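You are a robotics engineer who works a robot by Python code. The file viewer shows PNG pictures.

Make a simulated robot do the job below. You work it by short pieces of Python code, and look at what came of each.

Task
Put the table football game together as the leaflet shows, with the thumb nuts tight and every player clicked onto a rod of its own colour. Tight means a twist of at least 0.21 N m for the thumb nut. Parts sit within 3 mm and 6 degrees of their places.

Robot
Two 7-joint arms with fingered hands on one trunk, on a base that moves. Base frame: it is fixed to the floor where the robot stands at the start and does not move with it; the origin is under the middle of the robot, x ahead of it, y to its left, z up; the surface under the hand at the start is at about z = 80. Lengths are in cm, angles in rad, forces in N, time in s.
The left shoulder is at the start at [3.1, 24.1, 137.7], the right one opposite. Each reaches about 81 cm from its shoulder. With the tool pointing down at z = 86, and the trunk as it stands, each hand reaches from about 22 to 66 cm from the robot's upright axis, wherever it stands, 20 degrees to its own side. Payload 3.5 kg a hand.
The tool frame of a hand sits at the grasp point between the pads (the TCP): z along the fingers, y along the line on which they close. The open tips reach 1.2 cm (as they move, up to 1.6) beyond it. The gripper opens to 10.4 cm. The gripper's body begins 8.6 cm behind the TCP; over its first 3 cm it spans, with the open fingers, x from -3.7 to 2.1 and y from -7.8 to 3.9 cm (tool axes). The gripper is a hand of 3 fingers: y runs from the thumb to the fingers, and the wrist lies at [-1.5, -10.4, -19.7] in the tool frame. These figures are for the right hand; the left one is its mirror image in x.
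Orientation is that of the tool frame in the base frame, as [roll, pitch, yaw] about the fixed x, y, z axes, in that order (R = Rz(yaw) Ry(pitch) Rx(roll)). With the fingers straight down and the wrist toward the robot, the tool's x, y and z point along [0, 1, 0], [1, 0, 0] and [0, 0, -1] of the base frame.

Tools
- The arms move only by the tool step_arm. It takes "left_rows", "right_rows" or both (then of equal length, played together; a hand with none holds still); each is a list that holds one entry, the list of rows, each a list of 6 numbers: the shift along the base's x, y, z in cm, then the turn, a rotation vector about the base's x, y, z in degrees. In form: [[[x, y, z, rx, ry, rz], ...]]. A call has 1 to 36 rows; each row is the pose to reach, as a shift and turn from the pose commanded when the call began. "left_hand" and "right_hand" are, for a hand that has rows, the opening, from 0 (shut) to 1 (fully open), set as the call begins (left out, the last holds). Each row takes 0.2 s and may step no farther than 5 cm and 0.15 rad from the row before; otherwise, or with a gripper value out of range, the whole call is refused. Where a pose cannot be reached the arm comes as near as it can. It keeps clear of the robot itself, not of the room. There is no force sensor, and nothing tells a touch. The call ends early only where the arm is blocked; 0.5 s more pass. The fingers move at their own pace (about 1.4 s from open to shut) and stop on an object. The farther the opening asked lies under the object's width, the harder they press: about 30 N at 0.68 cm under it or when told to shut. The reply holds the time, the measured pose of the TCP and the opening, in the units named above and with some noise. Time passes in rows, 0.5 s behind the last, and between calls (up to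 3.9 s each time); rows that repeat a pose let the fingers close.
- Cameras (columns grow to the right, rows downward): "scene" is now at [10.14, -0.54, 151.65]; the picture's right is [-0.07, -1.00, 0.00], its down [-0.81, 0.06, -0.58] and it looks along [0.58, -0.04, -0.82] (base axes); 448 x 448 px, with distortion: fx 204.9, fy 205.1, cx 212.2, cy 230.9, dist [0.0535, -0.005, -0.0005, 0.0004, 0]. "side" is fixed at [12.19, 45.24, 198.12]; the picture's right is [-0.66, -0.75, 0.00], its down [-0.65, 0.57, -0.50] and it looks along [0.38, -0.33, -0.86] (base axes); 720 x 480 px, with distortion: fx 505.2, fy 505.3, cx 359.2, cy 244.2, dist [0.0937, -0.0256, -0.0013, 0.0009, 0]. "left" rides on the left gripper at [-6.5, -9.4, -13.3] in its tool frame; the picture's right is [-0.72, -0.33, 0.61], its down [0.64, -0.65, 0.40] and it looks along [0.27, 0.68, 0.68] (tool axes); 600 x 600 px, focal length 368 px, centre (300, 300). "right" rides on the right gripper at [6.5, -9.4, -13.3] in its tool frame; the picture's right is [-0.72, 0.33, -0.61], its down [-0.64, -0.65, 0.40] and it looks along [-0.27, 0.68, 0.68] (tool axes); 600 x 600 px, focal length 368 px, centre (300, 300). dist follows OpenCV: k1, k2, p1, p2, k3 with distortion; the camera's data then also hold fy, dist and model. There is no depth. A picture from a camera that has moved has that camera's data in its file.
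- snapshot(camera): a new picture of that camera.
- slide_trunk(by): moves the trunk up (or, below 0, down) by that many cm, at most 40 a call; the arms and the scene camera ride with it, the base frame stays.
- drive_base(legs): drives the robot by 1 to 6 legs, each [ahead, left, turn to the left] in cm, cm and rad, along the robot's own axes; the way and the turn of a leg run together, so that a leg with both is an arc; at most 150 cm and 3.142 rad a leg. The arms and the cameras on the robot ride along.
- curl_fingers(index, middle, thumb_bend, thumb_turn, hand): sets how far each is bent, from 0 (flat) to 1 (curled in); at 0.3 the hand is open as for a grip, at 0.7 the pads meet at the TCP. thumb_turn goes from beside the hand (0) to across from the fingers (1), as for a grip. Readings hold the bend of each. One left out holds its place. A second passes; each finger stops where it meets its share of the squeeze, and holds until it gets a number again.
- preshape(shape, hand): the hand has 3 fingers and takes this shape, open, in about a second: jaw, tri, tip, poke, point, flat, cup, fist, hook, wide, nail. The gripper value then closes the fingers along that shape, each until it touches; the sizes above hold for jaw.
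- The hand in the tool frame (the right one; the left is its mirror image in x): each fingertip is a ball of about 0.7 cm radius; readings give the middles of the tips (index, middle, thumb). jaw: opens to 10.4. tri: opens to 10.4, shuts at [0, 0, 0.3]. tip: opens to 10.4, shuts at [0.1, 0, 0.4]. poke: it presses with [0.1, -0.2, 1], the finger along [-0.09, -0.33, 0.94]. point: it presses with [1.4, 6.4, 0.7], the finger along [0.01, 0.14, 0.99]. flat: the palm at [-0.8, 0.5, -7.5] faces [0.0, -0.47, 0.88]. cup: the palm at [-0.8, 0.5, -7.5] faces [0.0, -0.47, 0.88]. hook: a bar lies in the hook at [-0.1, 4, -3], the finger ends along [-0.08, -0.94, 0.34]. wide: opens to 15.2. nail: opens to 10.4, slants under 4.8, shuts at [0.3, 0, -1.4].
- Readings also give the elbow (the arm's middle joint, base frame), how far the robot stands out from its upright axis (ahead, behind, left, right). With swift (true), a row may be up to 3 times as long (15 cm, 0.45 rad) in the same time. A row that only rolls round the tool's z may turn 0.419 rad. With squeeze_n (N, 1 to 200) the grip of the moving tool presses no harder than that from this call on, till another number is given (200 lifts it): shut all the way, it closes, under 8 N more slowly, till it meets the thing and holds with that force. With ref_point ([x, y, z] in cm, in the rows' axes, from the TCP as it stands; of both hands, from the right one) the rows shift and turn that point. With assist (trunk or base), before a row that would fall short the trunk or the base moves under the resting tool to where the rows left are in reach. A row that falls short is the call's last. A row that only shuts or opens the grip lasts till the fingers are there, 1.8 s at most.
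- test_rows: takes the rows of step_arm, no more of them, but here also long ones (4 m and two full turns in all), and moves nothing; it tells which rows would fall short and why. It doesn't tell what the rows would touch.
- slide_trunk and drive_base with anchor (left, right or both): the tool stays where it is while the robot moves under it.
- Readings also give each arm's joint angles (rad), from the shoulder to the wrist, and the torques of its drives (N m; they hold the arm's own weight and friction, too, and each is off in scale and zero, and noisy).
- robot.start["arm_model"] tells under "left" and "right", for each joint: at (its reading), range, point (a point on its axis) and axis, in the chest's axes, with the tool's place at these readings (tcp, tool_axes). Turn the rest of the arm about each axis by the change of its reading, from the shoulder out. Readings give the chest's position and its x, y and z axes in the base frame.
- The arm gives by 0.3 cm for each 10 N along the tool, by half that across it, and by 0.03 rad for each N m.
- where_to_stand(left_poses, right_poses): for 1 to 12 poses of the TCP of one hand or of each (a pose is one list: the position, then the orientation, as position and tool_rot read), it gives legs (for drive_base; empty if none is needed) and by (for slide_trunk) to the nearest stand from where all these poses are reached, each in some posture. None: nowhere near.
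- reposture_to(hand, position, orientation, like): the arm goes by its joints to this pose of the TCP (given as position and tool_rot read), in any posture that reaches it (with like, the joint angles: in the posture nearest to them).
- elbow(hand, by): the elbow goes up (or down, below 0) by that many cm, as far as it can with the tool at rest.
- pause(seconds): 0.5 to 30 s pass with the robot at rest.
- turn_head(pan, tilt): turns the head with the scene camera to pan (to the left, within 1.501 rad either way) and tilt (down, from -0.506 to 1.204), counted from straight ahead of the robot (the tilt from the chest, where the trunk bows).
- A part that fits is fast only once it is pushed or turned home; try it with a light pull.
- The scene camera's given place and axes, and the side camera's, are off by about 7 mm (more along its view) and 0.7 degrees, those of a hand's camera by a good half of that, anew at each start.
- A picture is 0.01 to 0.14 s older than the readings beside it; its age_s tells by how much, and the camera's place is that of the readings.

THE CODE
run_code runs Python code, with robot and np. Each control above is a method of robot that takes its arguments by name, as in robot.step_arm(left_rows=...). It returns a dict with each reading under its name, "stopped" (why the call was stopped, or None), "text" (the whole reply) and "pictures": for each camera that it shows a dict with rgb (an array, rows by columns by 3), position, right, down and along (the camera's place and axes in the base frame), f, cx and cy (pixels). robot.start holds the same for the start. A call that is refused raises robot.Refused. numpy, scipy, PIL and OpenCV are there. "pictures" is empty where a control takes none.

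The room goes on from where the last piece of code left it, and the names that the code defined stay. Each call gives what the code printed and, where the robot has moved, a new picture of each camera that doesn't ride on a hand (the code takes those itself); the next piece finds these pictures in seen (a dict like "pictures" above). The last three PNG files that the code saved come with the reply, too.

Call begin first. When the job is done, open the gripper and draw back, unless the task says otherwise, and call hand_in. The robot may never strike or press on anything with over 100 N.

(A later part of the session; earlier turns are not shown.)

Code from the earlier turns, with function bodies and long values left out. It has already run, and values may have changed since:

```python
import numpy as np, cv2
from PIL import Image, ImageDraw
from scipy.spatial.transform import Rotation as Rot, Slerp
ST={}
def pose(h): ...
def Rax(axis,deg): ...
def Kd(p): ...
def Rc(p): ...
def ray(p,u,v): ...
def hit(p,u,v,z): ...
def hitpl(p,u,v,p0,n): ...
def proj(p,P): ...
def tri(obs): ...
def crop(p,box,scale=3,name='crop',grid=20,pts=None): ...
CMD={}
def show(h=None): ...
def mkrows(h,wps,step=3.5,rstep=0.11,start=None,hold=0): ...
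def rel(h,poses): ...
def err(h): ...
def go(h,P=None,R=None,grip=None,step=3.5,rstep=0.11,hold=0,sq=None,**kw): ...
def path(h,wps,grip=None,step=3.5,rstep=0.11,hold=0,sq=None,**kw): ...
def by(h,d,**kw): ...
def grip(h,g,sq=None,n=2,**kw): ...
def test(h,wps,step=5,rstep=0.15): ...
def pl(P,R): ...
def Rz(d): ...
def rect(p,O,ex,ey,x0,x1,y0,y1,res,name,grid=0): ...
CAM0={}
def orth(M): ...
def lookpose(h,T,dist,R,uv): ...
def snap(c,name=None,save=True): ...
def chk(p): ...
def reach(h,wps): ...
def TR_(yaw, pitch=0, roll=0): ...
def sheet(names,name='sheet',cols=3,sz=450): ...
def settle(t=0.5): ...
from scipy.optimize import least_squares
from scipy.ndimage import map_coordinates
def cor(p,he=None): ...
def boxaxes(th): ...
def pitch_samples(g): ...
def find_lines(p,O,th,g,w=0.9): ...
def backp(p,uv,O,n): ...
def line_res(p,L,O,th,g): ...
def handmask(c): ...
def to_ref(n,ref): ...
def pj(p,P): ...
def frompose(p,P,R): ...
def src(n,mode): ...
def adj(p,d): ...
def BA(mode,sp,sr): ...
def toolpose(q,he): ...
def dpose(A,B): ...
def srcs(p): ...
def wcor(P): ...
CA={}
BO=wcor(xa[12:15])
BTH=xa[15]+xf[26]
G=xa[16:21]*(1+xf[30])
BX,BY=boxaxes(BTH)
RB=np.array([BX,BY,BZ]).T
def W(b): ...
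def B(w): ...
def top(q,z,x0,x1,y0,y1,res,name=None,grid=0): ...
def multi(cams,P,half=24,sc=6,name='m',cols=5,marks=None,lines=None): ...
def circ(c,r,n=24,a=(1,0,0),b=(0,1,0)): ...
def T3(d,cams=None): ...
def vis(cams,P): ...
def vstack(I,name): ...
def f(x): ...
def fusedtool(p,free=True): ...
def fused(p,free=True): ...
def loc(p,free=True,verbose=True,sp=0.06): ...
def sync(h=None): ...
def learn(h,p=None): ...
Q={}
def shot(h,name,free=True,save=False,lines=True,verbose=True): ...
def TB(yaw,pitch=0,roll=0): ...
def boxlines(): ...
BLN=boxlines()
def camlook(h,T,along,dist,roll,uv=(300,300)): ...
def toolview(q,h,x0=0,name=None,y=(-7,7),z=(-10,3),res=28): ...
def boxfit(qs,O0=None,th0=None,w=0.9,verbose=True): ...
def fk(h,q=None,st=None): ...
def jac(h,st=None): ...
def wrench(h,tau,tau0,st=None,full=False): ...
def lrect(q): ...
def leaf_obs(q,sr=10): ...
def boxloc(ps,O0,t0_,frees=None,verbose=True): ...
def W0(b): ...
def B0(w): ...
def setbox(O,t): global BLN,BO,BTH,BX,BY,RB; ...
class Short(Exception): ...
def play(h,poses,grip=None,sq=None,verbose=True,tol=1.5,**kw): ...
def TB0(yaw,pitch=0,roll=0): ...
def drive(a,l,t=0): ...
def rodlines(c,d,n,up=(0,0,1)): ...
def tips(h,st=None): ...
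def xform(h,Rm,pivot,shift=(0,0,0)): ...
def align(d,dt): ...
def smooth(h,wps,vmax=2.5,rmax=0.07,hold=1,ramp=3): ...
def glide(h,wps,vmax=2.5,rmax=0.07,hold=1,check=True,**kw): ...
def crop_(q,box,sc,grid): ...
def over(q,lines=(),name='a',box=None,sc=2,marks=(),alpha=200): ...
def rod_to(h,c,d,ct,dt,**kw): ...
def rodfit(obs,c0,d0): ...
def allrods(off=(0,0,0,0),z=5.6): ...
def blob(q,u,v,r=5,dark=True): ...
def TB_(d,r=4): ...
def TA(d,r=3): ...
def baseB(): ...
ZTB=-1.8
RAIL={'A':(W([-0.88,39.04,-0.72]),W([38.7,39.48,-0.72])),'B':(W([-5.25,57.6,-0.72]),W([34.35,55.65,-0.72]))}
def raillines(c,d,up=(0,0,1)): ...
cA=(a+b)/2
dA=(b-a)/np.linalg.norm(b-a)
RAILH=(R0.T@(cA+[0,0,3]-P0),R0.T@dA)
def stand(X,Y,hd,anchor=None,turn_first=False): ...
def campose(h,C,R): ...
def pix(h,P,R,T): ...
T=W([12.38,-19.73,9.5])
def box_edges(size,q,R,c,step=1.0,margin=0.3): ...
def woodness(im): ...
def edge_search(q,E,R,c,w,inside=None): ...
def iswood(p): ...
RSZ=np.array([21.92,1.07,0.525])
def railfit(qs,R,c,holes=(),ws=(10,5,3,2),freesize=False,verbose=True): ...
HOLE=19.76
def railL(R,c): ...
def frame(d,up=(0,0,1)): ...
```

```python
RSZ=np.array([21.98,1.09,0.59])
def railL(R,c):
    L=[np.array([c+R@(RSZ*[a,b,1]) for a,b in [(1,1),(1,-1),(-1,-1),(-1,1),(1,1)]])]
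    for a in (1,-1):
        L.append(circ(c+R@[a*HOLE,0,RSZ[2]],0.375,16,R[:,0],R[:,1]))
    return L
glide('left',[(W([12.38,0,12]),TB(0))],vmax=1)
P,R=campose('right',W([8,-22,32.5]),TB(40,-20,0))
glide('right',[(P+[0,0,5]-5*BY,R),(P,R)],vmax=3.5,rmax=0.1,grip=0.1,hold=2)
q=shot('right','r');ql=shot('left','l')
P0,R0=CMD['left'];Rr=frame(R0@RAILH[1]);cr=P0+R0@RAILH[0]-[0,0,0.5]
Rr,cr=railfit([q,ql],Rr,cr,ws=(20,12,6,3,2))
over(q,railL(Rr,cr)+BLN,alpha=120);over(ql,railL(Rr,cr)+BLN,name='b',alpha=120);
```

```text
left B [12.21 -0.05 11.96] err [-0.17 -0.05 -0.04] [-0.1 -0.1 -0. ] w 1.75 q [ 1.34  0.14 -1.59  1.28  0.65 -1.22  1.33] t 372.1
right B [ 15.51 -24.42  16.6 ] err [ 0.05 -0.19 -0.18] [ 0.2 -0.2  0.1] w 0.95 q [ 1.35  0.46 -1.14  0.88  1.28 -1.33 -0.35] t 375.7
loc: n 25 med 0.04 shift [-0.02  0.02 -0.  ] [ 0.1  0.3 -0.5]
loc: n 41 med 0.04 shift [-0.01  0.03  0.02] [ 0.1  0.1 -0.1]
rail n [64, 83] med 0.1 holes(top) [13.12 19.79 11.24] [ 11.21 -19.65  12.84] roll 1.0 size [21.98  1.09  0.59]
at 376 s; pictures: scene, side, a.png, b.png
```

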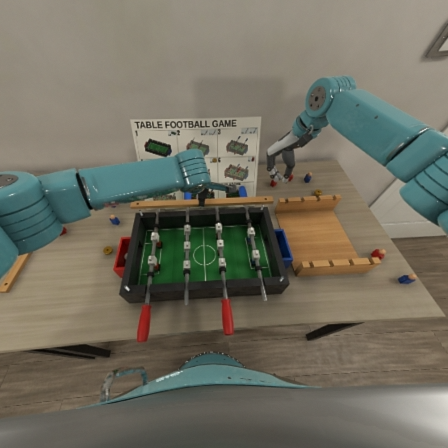

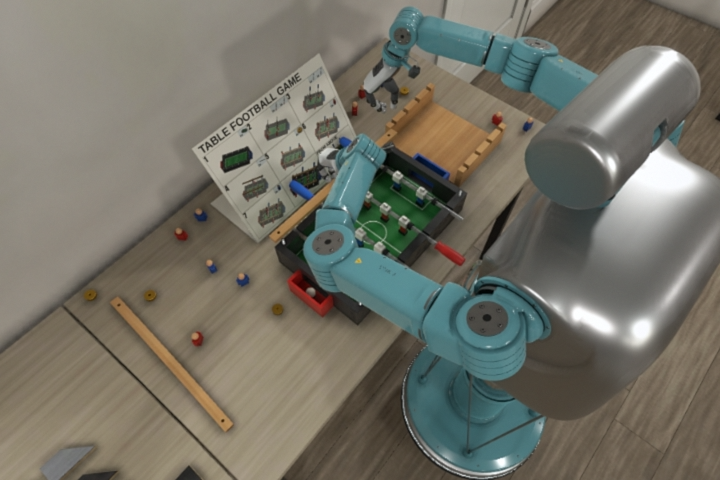

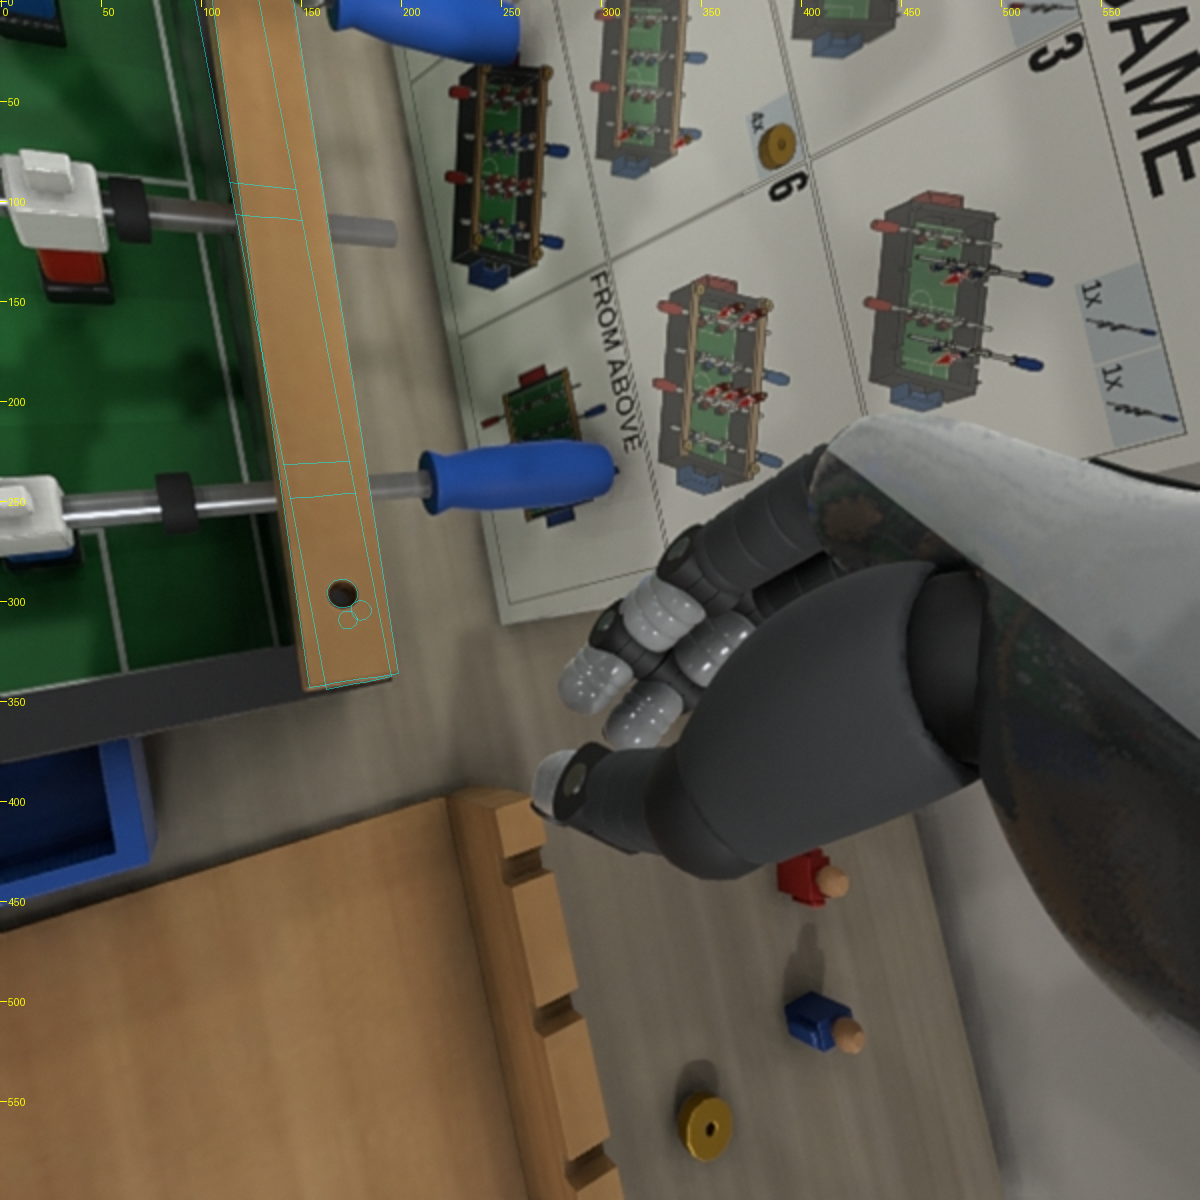

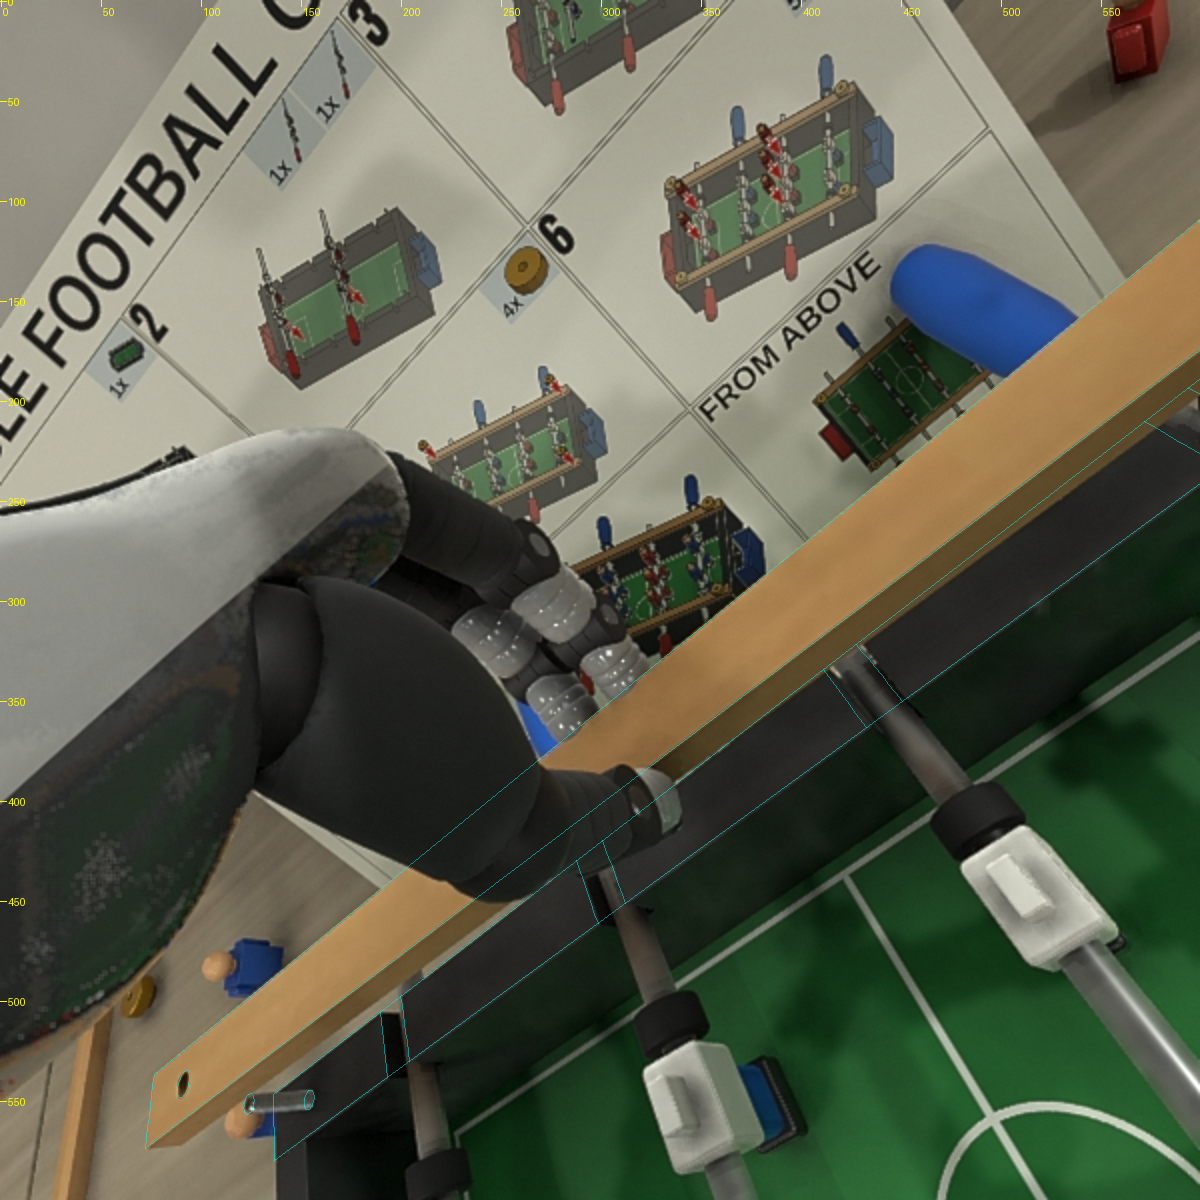

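```python
def loc(p,free=True,verbose=True,sp=0.06,leaf=True):
    q0=fused(p,free); q=q0
    for it in range(2):
        L=find_lines(q,BO,BTH,G,0.6); F=leaf_obs(q) if leaf else np.zeros((0,5))
        if len(L)<8: L=L[:0]
        if len(F)<6: F=F[:0]
        if len(L)+len(F)==0:
            if verbose: print('loc: nothing')
            return q0
        def f(d):
            qq=adj(q0,d);return np.r_[line_res(qq,L,BO,BTH,G)/0.25,(pj(qq,F[:,:3])-F[:,3:]).ravel()/0.4,d[:3]/0.0015,d[3:]/sp]
        s=least_squares(f,np.zeros(6),loss='soft_l1' if it==0 else 'cauchy',f_scale=2.0,x_scale='jac'); q=adj(q0,s.x)
    if verbose: print('loc: n',len(L),len(F),'med',np.median(abs(line_res(q,L,BO,BTH,G))).round(2) if len(L) else '-',np.median(abs(pj(q,F[:,:3])-F[:,3:])).round(2) if len(F) else '-','shift',s.x[3:].round(2),(s.x[:3]*1000).round(1))
    return q
def obj_to(h,R,c,Rt,ct,**kw):
    Rm=Rt@R.T;P,Rn=xform(h,Rm,c,ct-c);glide(h,[(P,Rn)],check=False,**kw);return Rt,ct
def rail_target(X,zl,zr):
    """bottom of the left and right hole at these heights"""
    a,b=W([X,19.73,zl]),W([X,-19.73,zr]);R=frame(a-b);return R,(a+b)/2+R[:,2]*RSZ[2]
def rail_see(R,c,X,free=True,ws=(6,3,2),vb=False):
    q=shot('right','r',verbose=vb);ql=shot('left','l',free=free,verbose=vb)
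    R,c=railfit([q,ql],R,c,ws=ws,verbose=False)
    l,r=B(c+R@[HOLE,0,-RSZ[2]]),B(c+R@[-HOLE,0,-RSZ[2]])
    print('hole bottoms - stud: left',(l-[X,19.73,0]).round(2),'right',(r-[X,-19.73,0]).round(2),'roll',np.degrees(np.arcsin(R[2,1])).round(1))
    return R,c
Rr,cr=rail_see(Rr,cr,12.38,vb=True)
Rr,cr=obj_to('left',Rr,cr,*rail_target(12.38,10.2,9.5),vmax=0.6,rmax=0.015,hold=3)
Rr,cr=rail_see(Rr,cr,12.38,vb=True)
I=[over(Q['r'],railL(Rr,cr)+BLN,name=None,box=(130,260,230,360),sc=7,alpha=120),over(Q['l'],railL(Rr,cr)+BLN,name=None,box=(70,500,170,600),sc=7,alpha=120)]
Image.fromarray(np.hstack(I)).save('a.png')
```

```text
loc: n 26 73 med 0.05 0.07 shift [-0.04  0.05  0.04] [-0.1 -0.5  0.1]
loc: n 40 72 med 0.12 0.07 shift [ 0.    0.05 -0.09] [ 1.2 -1.1  1.2]
hole bottoms - stud: left [ 0.7   0.04 10.  ] right [-1.18  0.05 11.59] roll 1.0
left B [12.5  -0.18 11.01] err [-0.05 -0.05 -0.01] [-0.1 -0.2  0. ] w 1.75 q [ 1.33  0.08 -1.63  1.22  0.62 -1.25  1.37] t 378.0
loc: n 25 73 med 0.05 0.07 shift [-0.04  0.07  0.06] [-0.2 -0.2  0.2]
loc: n 35 72 med 0.16 0.07 shift [-0.03  0.1  -0.06] [ 0.4 -1.3  0.6]
hole bottoms - stud: left [-0.56 -0.03 10.27] right [ 0.5  -0.07  9.46] roll 0.5
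at 378 s; pictures: scene, side, a.png
```

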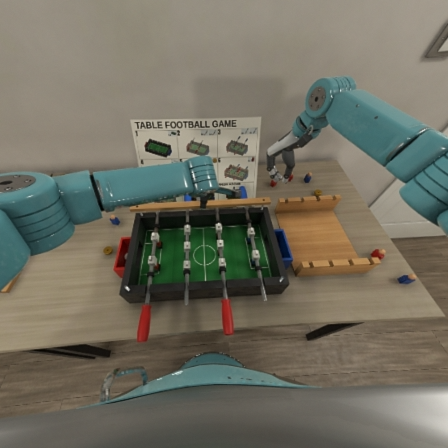

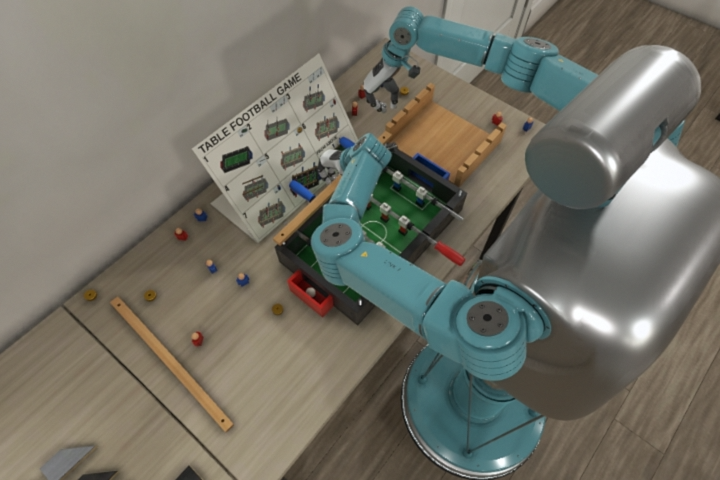

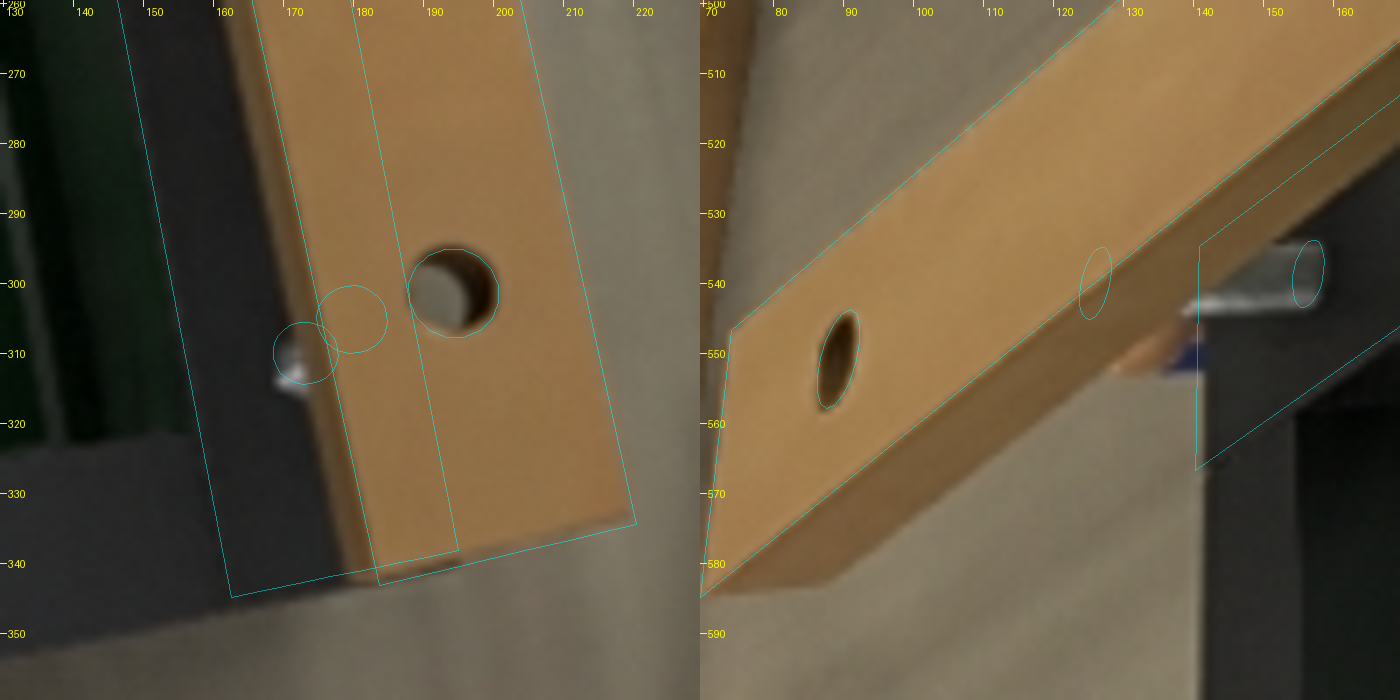

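```python
for i in range(2):
    settle(1); Rr,cr=rail_see(Rr,cr,12.38)
for i in range(3):
    Rr,cr=obj_to('left',Rr,cr,*rail_target(12.38,10.1,9.35),vmax=0.3,rmax=0.004,hold=4,verbose=False)
    Rr,cr=rail_see(Rr,cr,12.38)
```

```text
hole bottoms - stud: left [-0.56 -0.03 10.23] right [ 0.51 -0.07  9.5 ] roll 0.5
hole bottoms - stud: left [-0.03  0.12 10.1 ] right [0.01 0.06 9.62] roll 0.8
hole bottoms - stud: left [ 0.01  0.06 10.24] right [-0.18  0.02  9.12] roll -0.4
hole bottoms - stud: left [-0.29 -0.04 10.32] right [ 0.51 -0.07  9.03] roll -0.1
hole bottoms - stud: left [-0.07  0.08 10.32] right [0.01 0.04 9.22] roll 0.5
at 387 s; pictures: scene, side
```

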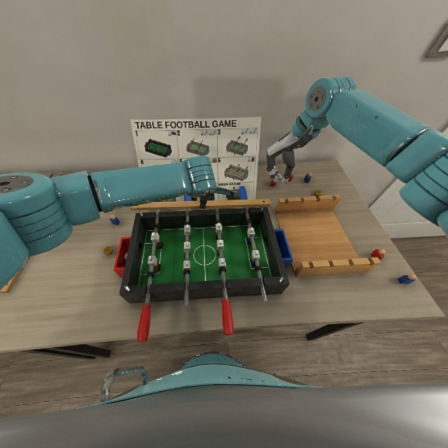

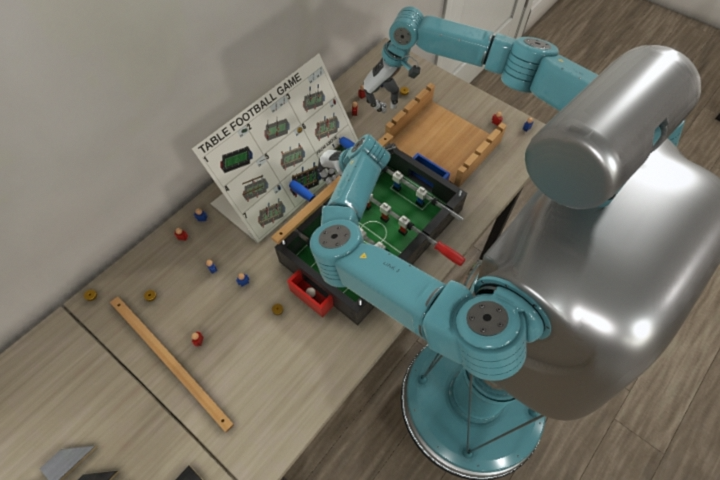

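```python
Rr,cr=rail_see(Rr,cr,12.38)
Rr,cr=obj_to('left',Rr,cr,Rr,cr+[0,0,-0.8]-0.04*BY,vmax=0.4,hold=1)
Rr,cr=rail_see(Rr,cr,12.38,ws=(10,6,3,2))
def railview():
    I=[]
    for n,y in (('r',-19.73),('l',19.73)):
        u,v=proj(Q[n],W([XR,y,9]))[0].astype(int);u=np.clip(u,50,550);v=np.clip(v,50,550)
        I.append(over(Q[n],railL(Rr,cr)+BLN,name=None,box=(u-50,v-50,u+50,v+50),sc=7,alpha=100))
    Image.fromarray(np.hstack(I)).save('a.png')
XR=12.38;railview()
```

```text
hole bottoms - stud: left [-0.07  0.09 10.31] right [0.01 0.04 9.22] roll 0.5
left B [12.5  -0.12 10.27] err [-0.    0.1   0.13] [0.2 0.2 0. ] w 1.72 q [ 1.32  0.08 -1.63  1.21  0.61 -1.22  1.36] t 388.2
hole bottoms - stud: left [-0.04  0.05  9.41] right [ 0.02 -0.    8.66] roll 0.5
at 388 s; pictures: scene, side, a.png
```

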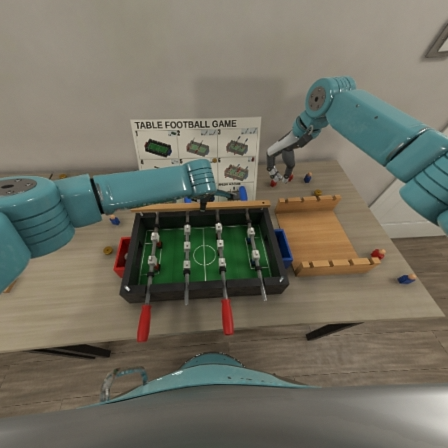

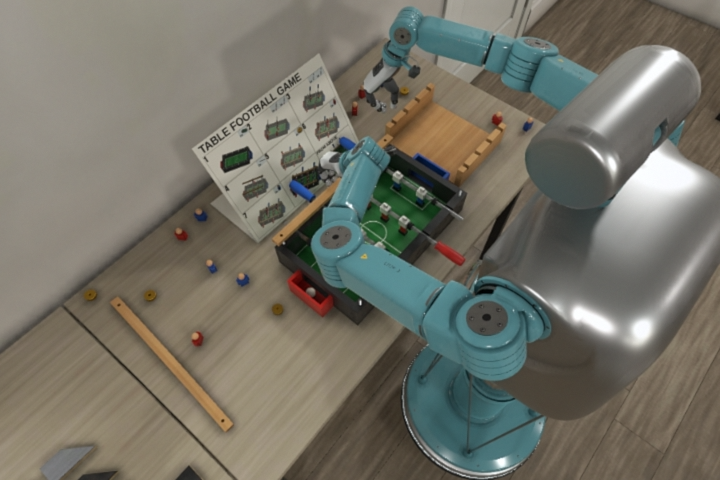

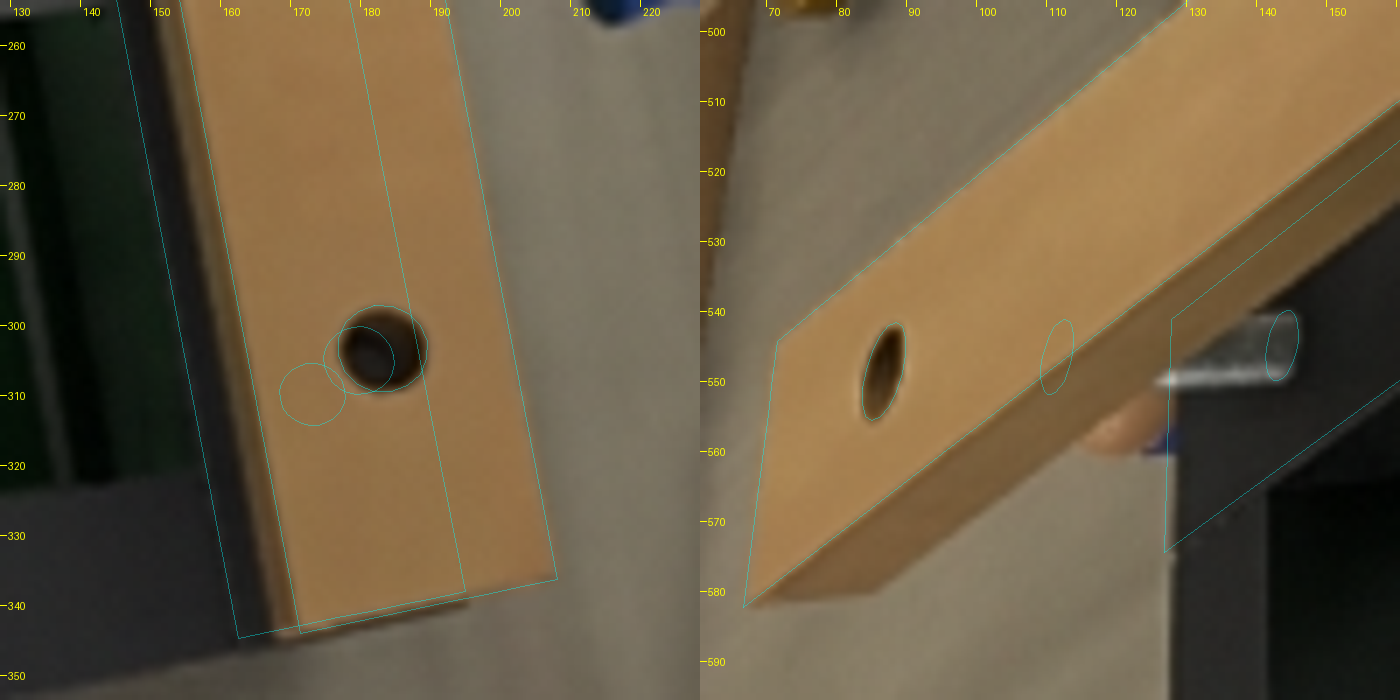

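```python
Rr,cr=obj_to('left',Rr,cr,Rr,cr+[0,0,-0.8]-0.02*BY+0.02*BX,vmax=0.3,hold=1)
Rr,cr=rail_see(Rr,cr,12.38,ws=(10,6,3,2));railview()
```

```text
left B [12.61 -0.13  9.33] err [ 0.09  0.1  -0.02] [0.2 0.2 0. ] w 1.72 q [ 1.3   0.08 -1.63  1.18  0.6  -1.2   1.36] t 389.5
hole bottoms - stud: left [-0.02  0.08  8.69] right [0.06 0.03 7.74] roll 0.5
at 390 s; pictures: scene, side, a.png
```

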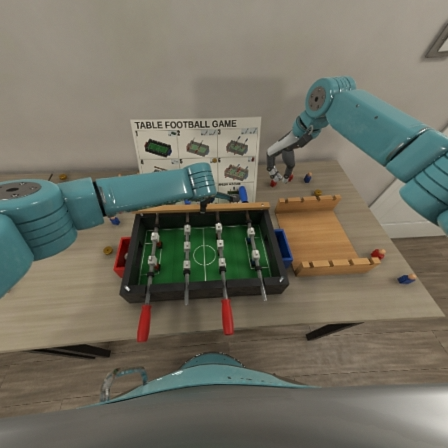

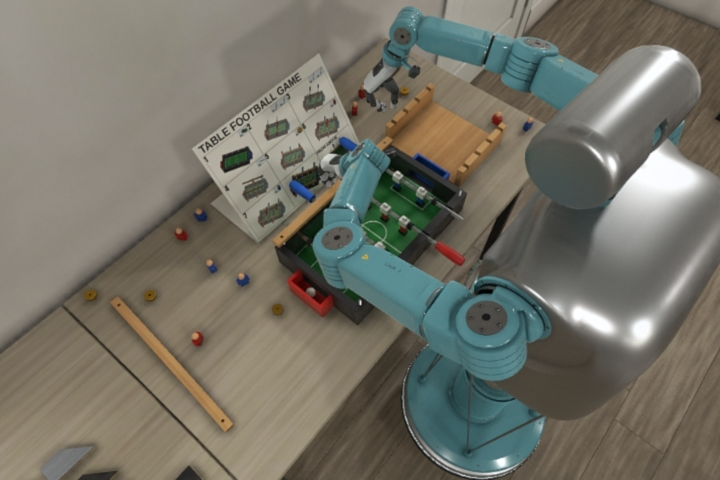

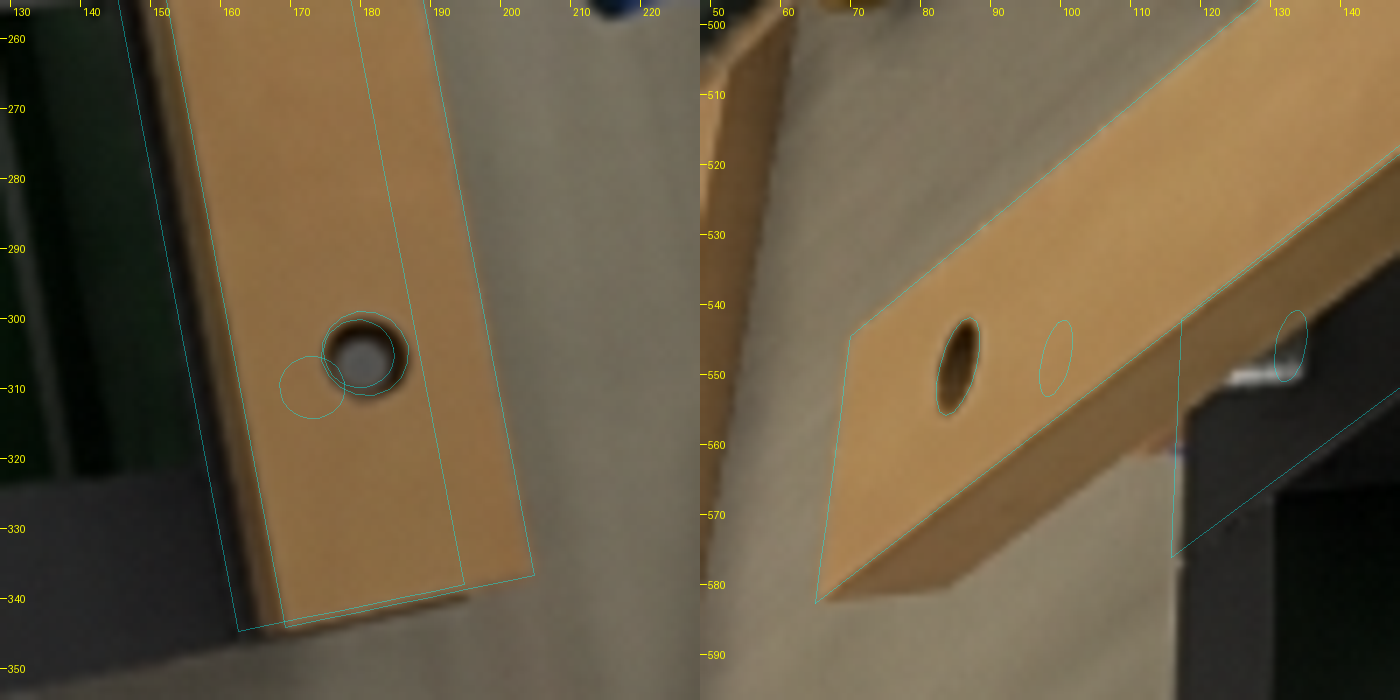

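```python
def rail_down(Rr,cr,zl,zr,**kw):
    l,r=cr+Rr@[HOLE,0,-RSZ[2]],cr+Rr@[-HOLE,0,-RSZ[2]];l[2]=BO[2]+zl;r[2]=BO[2]+zr
    R=frame(l-r,Rr[:,2]);return obj_to('left',Rr,cr,R,(l+r)/2+R[:,2]*RSZ[2],vmax=0.3,rmax=0.006,hold=2,**kw)
Rr,cr=rail_down(Rr,cr,7.7,7.4)
Rr,cr=rail_see(Rr,cr,12.38,ws=(14,8,4,2));railview()
```

```text
left B [12.41 -0.22  8.69] err [-0.11 -0.02  0.01] [ 0.2 -0.2  0. ] w 1.64 q [ 1.28  0.08 -1.64  1.19  0.58 -1.18  1.38] t 391.4
hole bottoms - stud: left [-0.01 -0.    7.68] right [-0.04 -0.06  7.21] roll -0.9
at 391 s; pictures: scene, side, a.png
```

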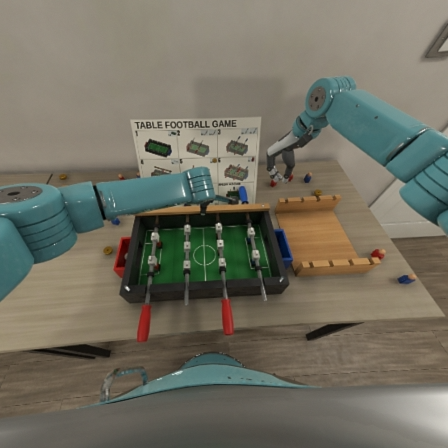

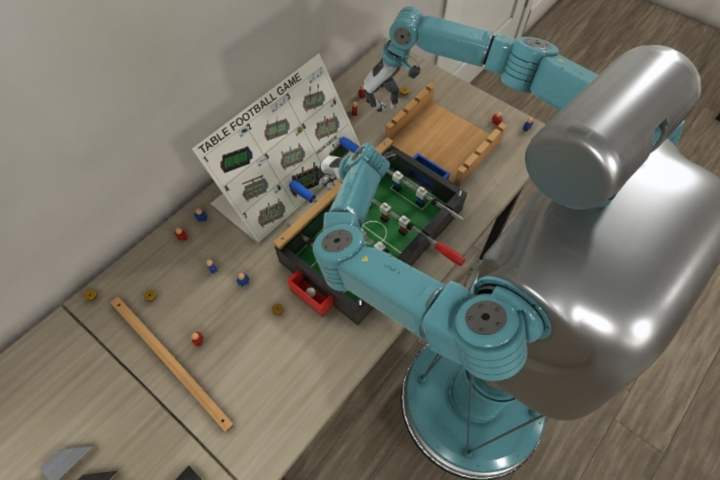

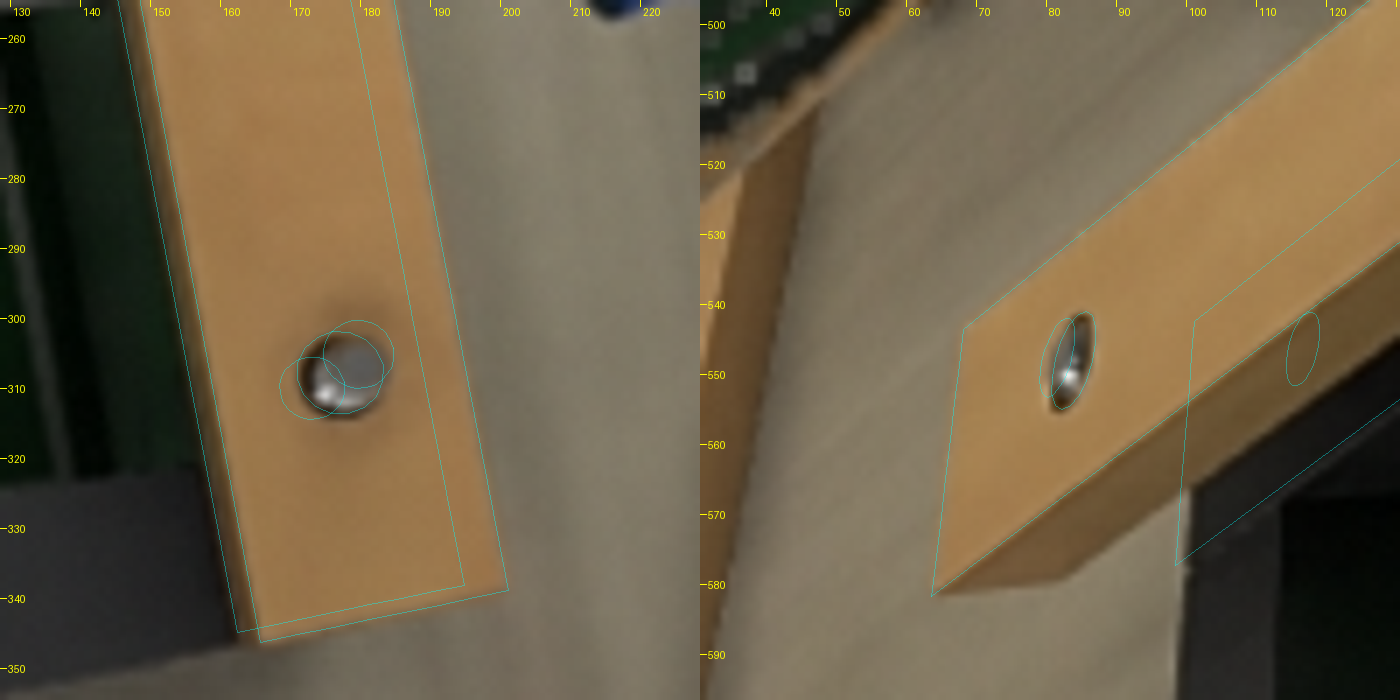

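```python
Rr,cr=rail_down(Rr,cr,6.6,6.6)
Rr,cr=rail_see(Rr,cr,12.38,free=False)
grip('left',0.35,n=3)
by('left',[0,0,4],step=1.5,hold=1)
Rr,cr=rail_see(Rr,cr,12.38);railview()
by('left',[0,0,8])
```

```text
left B [12.63 -0.18  7.9 ] err [0.12 0.   0.06] [-0.1 -0.2  0.1] w 1.59 q [ 1.27  0.09 -1.63  1.18  0.56 -1.15  1.39] t 393.4
hole bottoms - stud: left [0.09 0.07 6.58] right [-0.04  0.01  6.78] roll -0.4
left B [12.64 -0.18  7.9 ] err [0.13 0.   0.06] [-0.1 -0.2  0. ] w 3.35 q [ 1.27  0.09 -1.63  1.18  0.56 -1.15  1.39] t 395.1
left B [12.5  -0.23 11.71] err [-0.01 -0.04 -0.13] [-0.1 -0.2  0. ] w 3.34 q [ 1.34  0.12 -1.62  1.26  0.62 -1.23  1.38] t 396.1
hole bottoms - stud: left [0.08 0.08 6.54] right [-0.07  0.02  6.62] roll 0.5
left B [12.66 -0.13 19.78] err [ 0.15  0.06 -0.05] [-0.1 -0.2  0. ] w 3.34 q [ 1.47  0.15 -1.54  1.37  0.74 -1.36  1.33] t 397.1
at 397 s; pictures: scene, side, a.png
```

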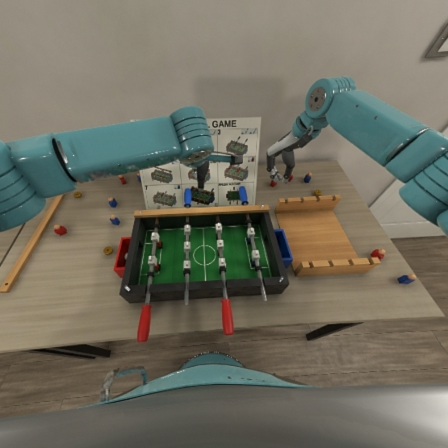

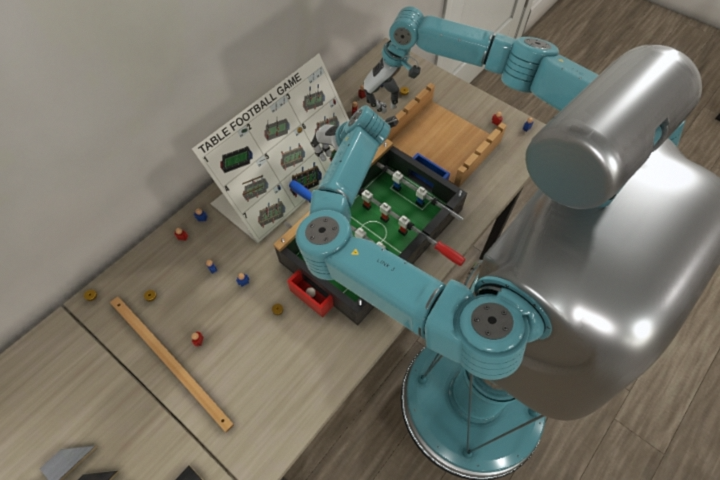

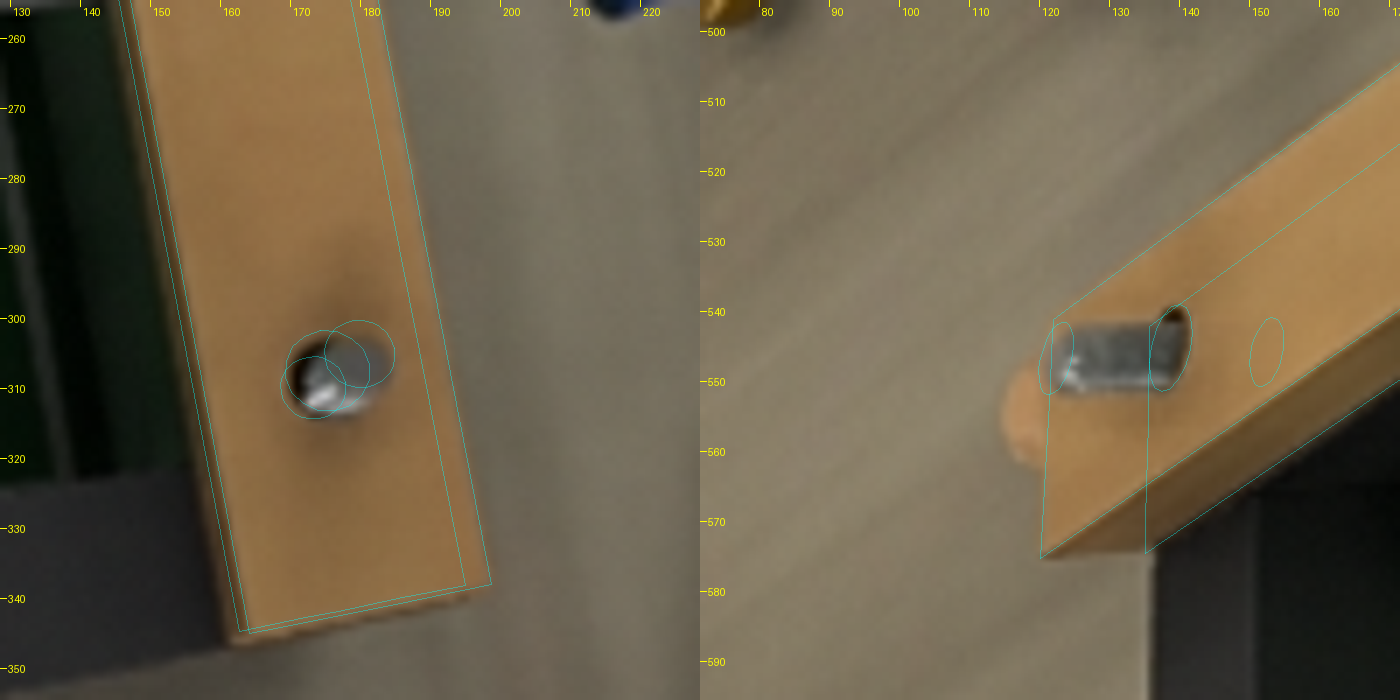

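```python
glide('right',[(W([8,-30,26]),TB(40,-10)),(W([-2,-36,24]),TB(45))],vmax=4,rmax=0.12)
glide('left',[(W([3,26,24]),TB(-30))],vmax=4,rmax=0.12)
stand(-45.1,31,-35)
Rb,cb=railfit([Q['l0'],Q['l1'],Q['g8'],CA['cL1'],CA['cL2'],CA['cR6']],frame(RAIL['B'][1]-RAIL['B'][0]),(RAIL['B'][0]+RAIL['B'][1])/2-[0,0,.48],ws=(5,3,2))
yaw=np.degrees(np.arctan2(*(Rb[:,0]@RB)[1::-1]))
P=cb.copy();P[2]=BO[2]+ZTB+1.08;R=TB(-90+yaw)
glide('left',[(P+[0,0,20],R),(P+[0,0,6],R)],vmax=4,rmax=0.12,grip=0.33); q=shot('left','g1')
glide('left',[(P+[0,0,0.3],R)],vmax=1.5); q=shot('left','g2')
Rb,cb=railfit([Q['g1'],Q['g2']],Rb,cb,ws=(6,3,2))
over(q,railL(Rb,cb),marks=tips('left'),sc=1.6);print(B(tips('left')),B(cb))
```

```text
right B [ -1.98 -36.18  24.16] err [ 0.02 -0.18  0.16] [-0.4 -0.3 -0.1] w 0.95 q [ 0.91  1.46 -0.85  1.92  1.74 -0.98 -0.42] t 400.1
left B [ 2.99 25.92 24.17] err [-0.01 -0.08  0.17] [-0.1 -0.4 -0.2] w 3.34 q [ 1.5   1.18 -1.47  2.    1.28 -0.95  0.37] t 402.6
base [-45.4  31.  -36.6] None 406.5 [] L [ 8.8 22.7 24.1] R [-32.1 -24.   24. ]
rail n [44, 39, 96, 57, 91, 141] med 0.21 holes(top) [34.17 55.61 -0.66] [-5.3  57.53 -0.55] roll 0.8 size [21.98  1.09  0.59]
left B [14.39 56.65  5.17] err [-0.04  0.08 -0.11] [0.  0.1 0.1] w 3.29 q [ 1.06  1.46 -1.74  1.11  2.72 -0.96 -1.95] t 410.9
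loc: n 0 61 med - 0.09 shift [-0.02 -0.02  0.03] [1.1 1.3 0.3]
left B [14.51 56.49 -0.39] err [ 0.08 -0.08  0.03] [0.  0.2 0.1] w 3.29 q [ 0.81  1.29 -1.6   0.89  2.82 -0.98 -2.09] t 412.6
loc: n 0 49 med - 0.1 shift [-0.03 -0.03  0.03] [ 0.2  0.6 -0.6]
rail n [71, 68] med 0.26 holes(top) [33.48 55.72 -0.26] [-5.99 57.67 -0.38] roll 1.2 size [21.98  1.09  0.59]
[[13.559 54.117 -0.705]
 [15.301 53.906 -0.78 ]
 [14.67  59.061 -0.704]] [13.745 56.706 -0.907]
at 413 s; pictures: scene, side, a.png
```

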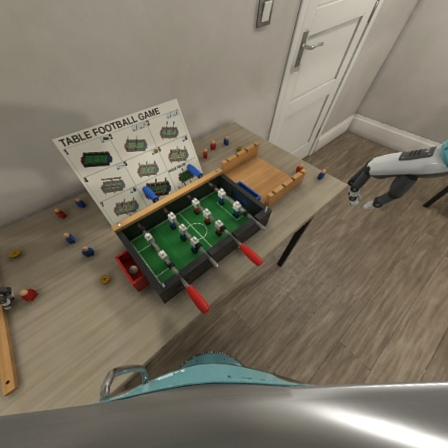

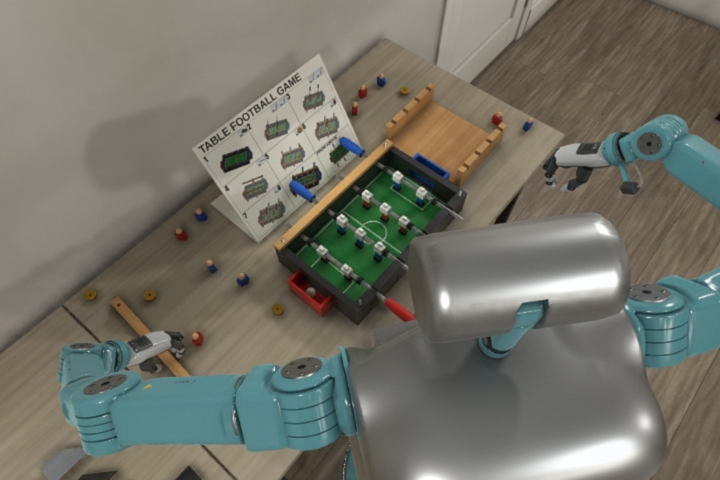

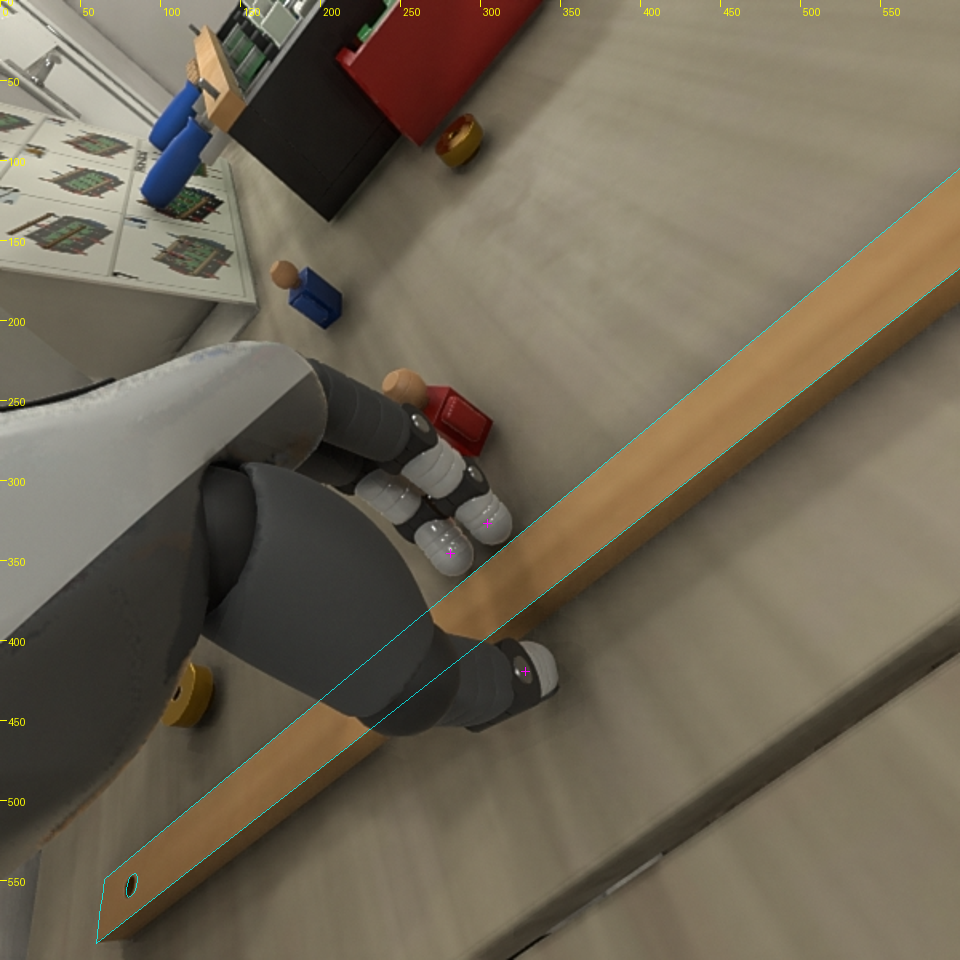

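```python
cb=W([14.44,56.57,-1.2])
go('left',P,hold=1)
grip('left',0.158,sq=60,n=3);print(ST['left_fingertips'])
P0,R0=CMD['left'];RAILH=(R0.T@(cb-P0),R0.T@Rb)
by('left',[0,0,3],step=0.6,hold=3);print(ST['left_fingertips'])
q=shot('left','g3');over(q,railL(Rb,cb+[0,0,3]),marks=tips('left'),sc=1.6);
```

```text
left B [14.41 56.59 -0.65] err [-0.02  0.01  0.07] [0.1 0.1 0.1] w 3.33 q [ 0.81  1.29 -1.6   0.88  2.82 -0.98 -2.09] t 413.1
left B [14.42 56.6  -0.68] err [-0.01  0.02  0.04] [0.1 0.1 0.1] w 1.92 q [ 0.81  1.29 -1.6   0.88  2.82 -0.98 -2.1 ] t 414.7
[[-0.97, 1.58, 0.39], [0.81, 1.75, 0.38], [-0.02, -1.68, 0.37]]
left B [14.41 56.66  2.37] err [-0.02  0.08  0.09] [0.1 0.1 0.1] w 1.81 q [ 0.77  1.38 -1.47  1.02  2.71 -0.96 -2.  ] t 416.6
[[-0.97, 1.58, 0.39], [0.8, 1.62, 0.38], [-0.02, -1.68, 0.37]]
loc: n 0 54 med - 0.09 shift [-0.12 -0.07  0.03] [ 1.1  0.9 -0.6]
at 417 s; pictures: scene, side, a.png
```

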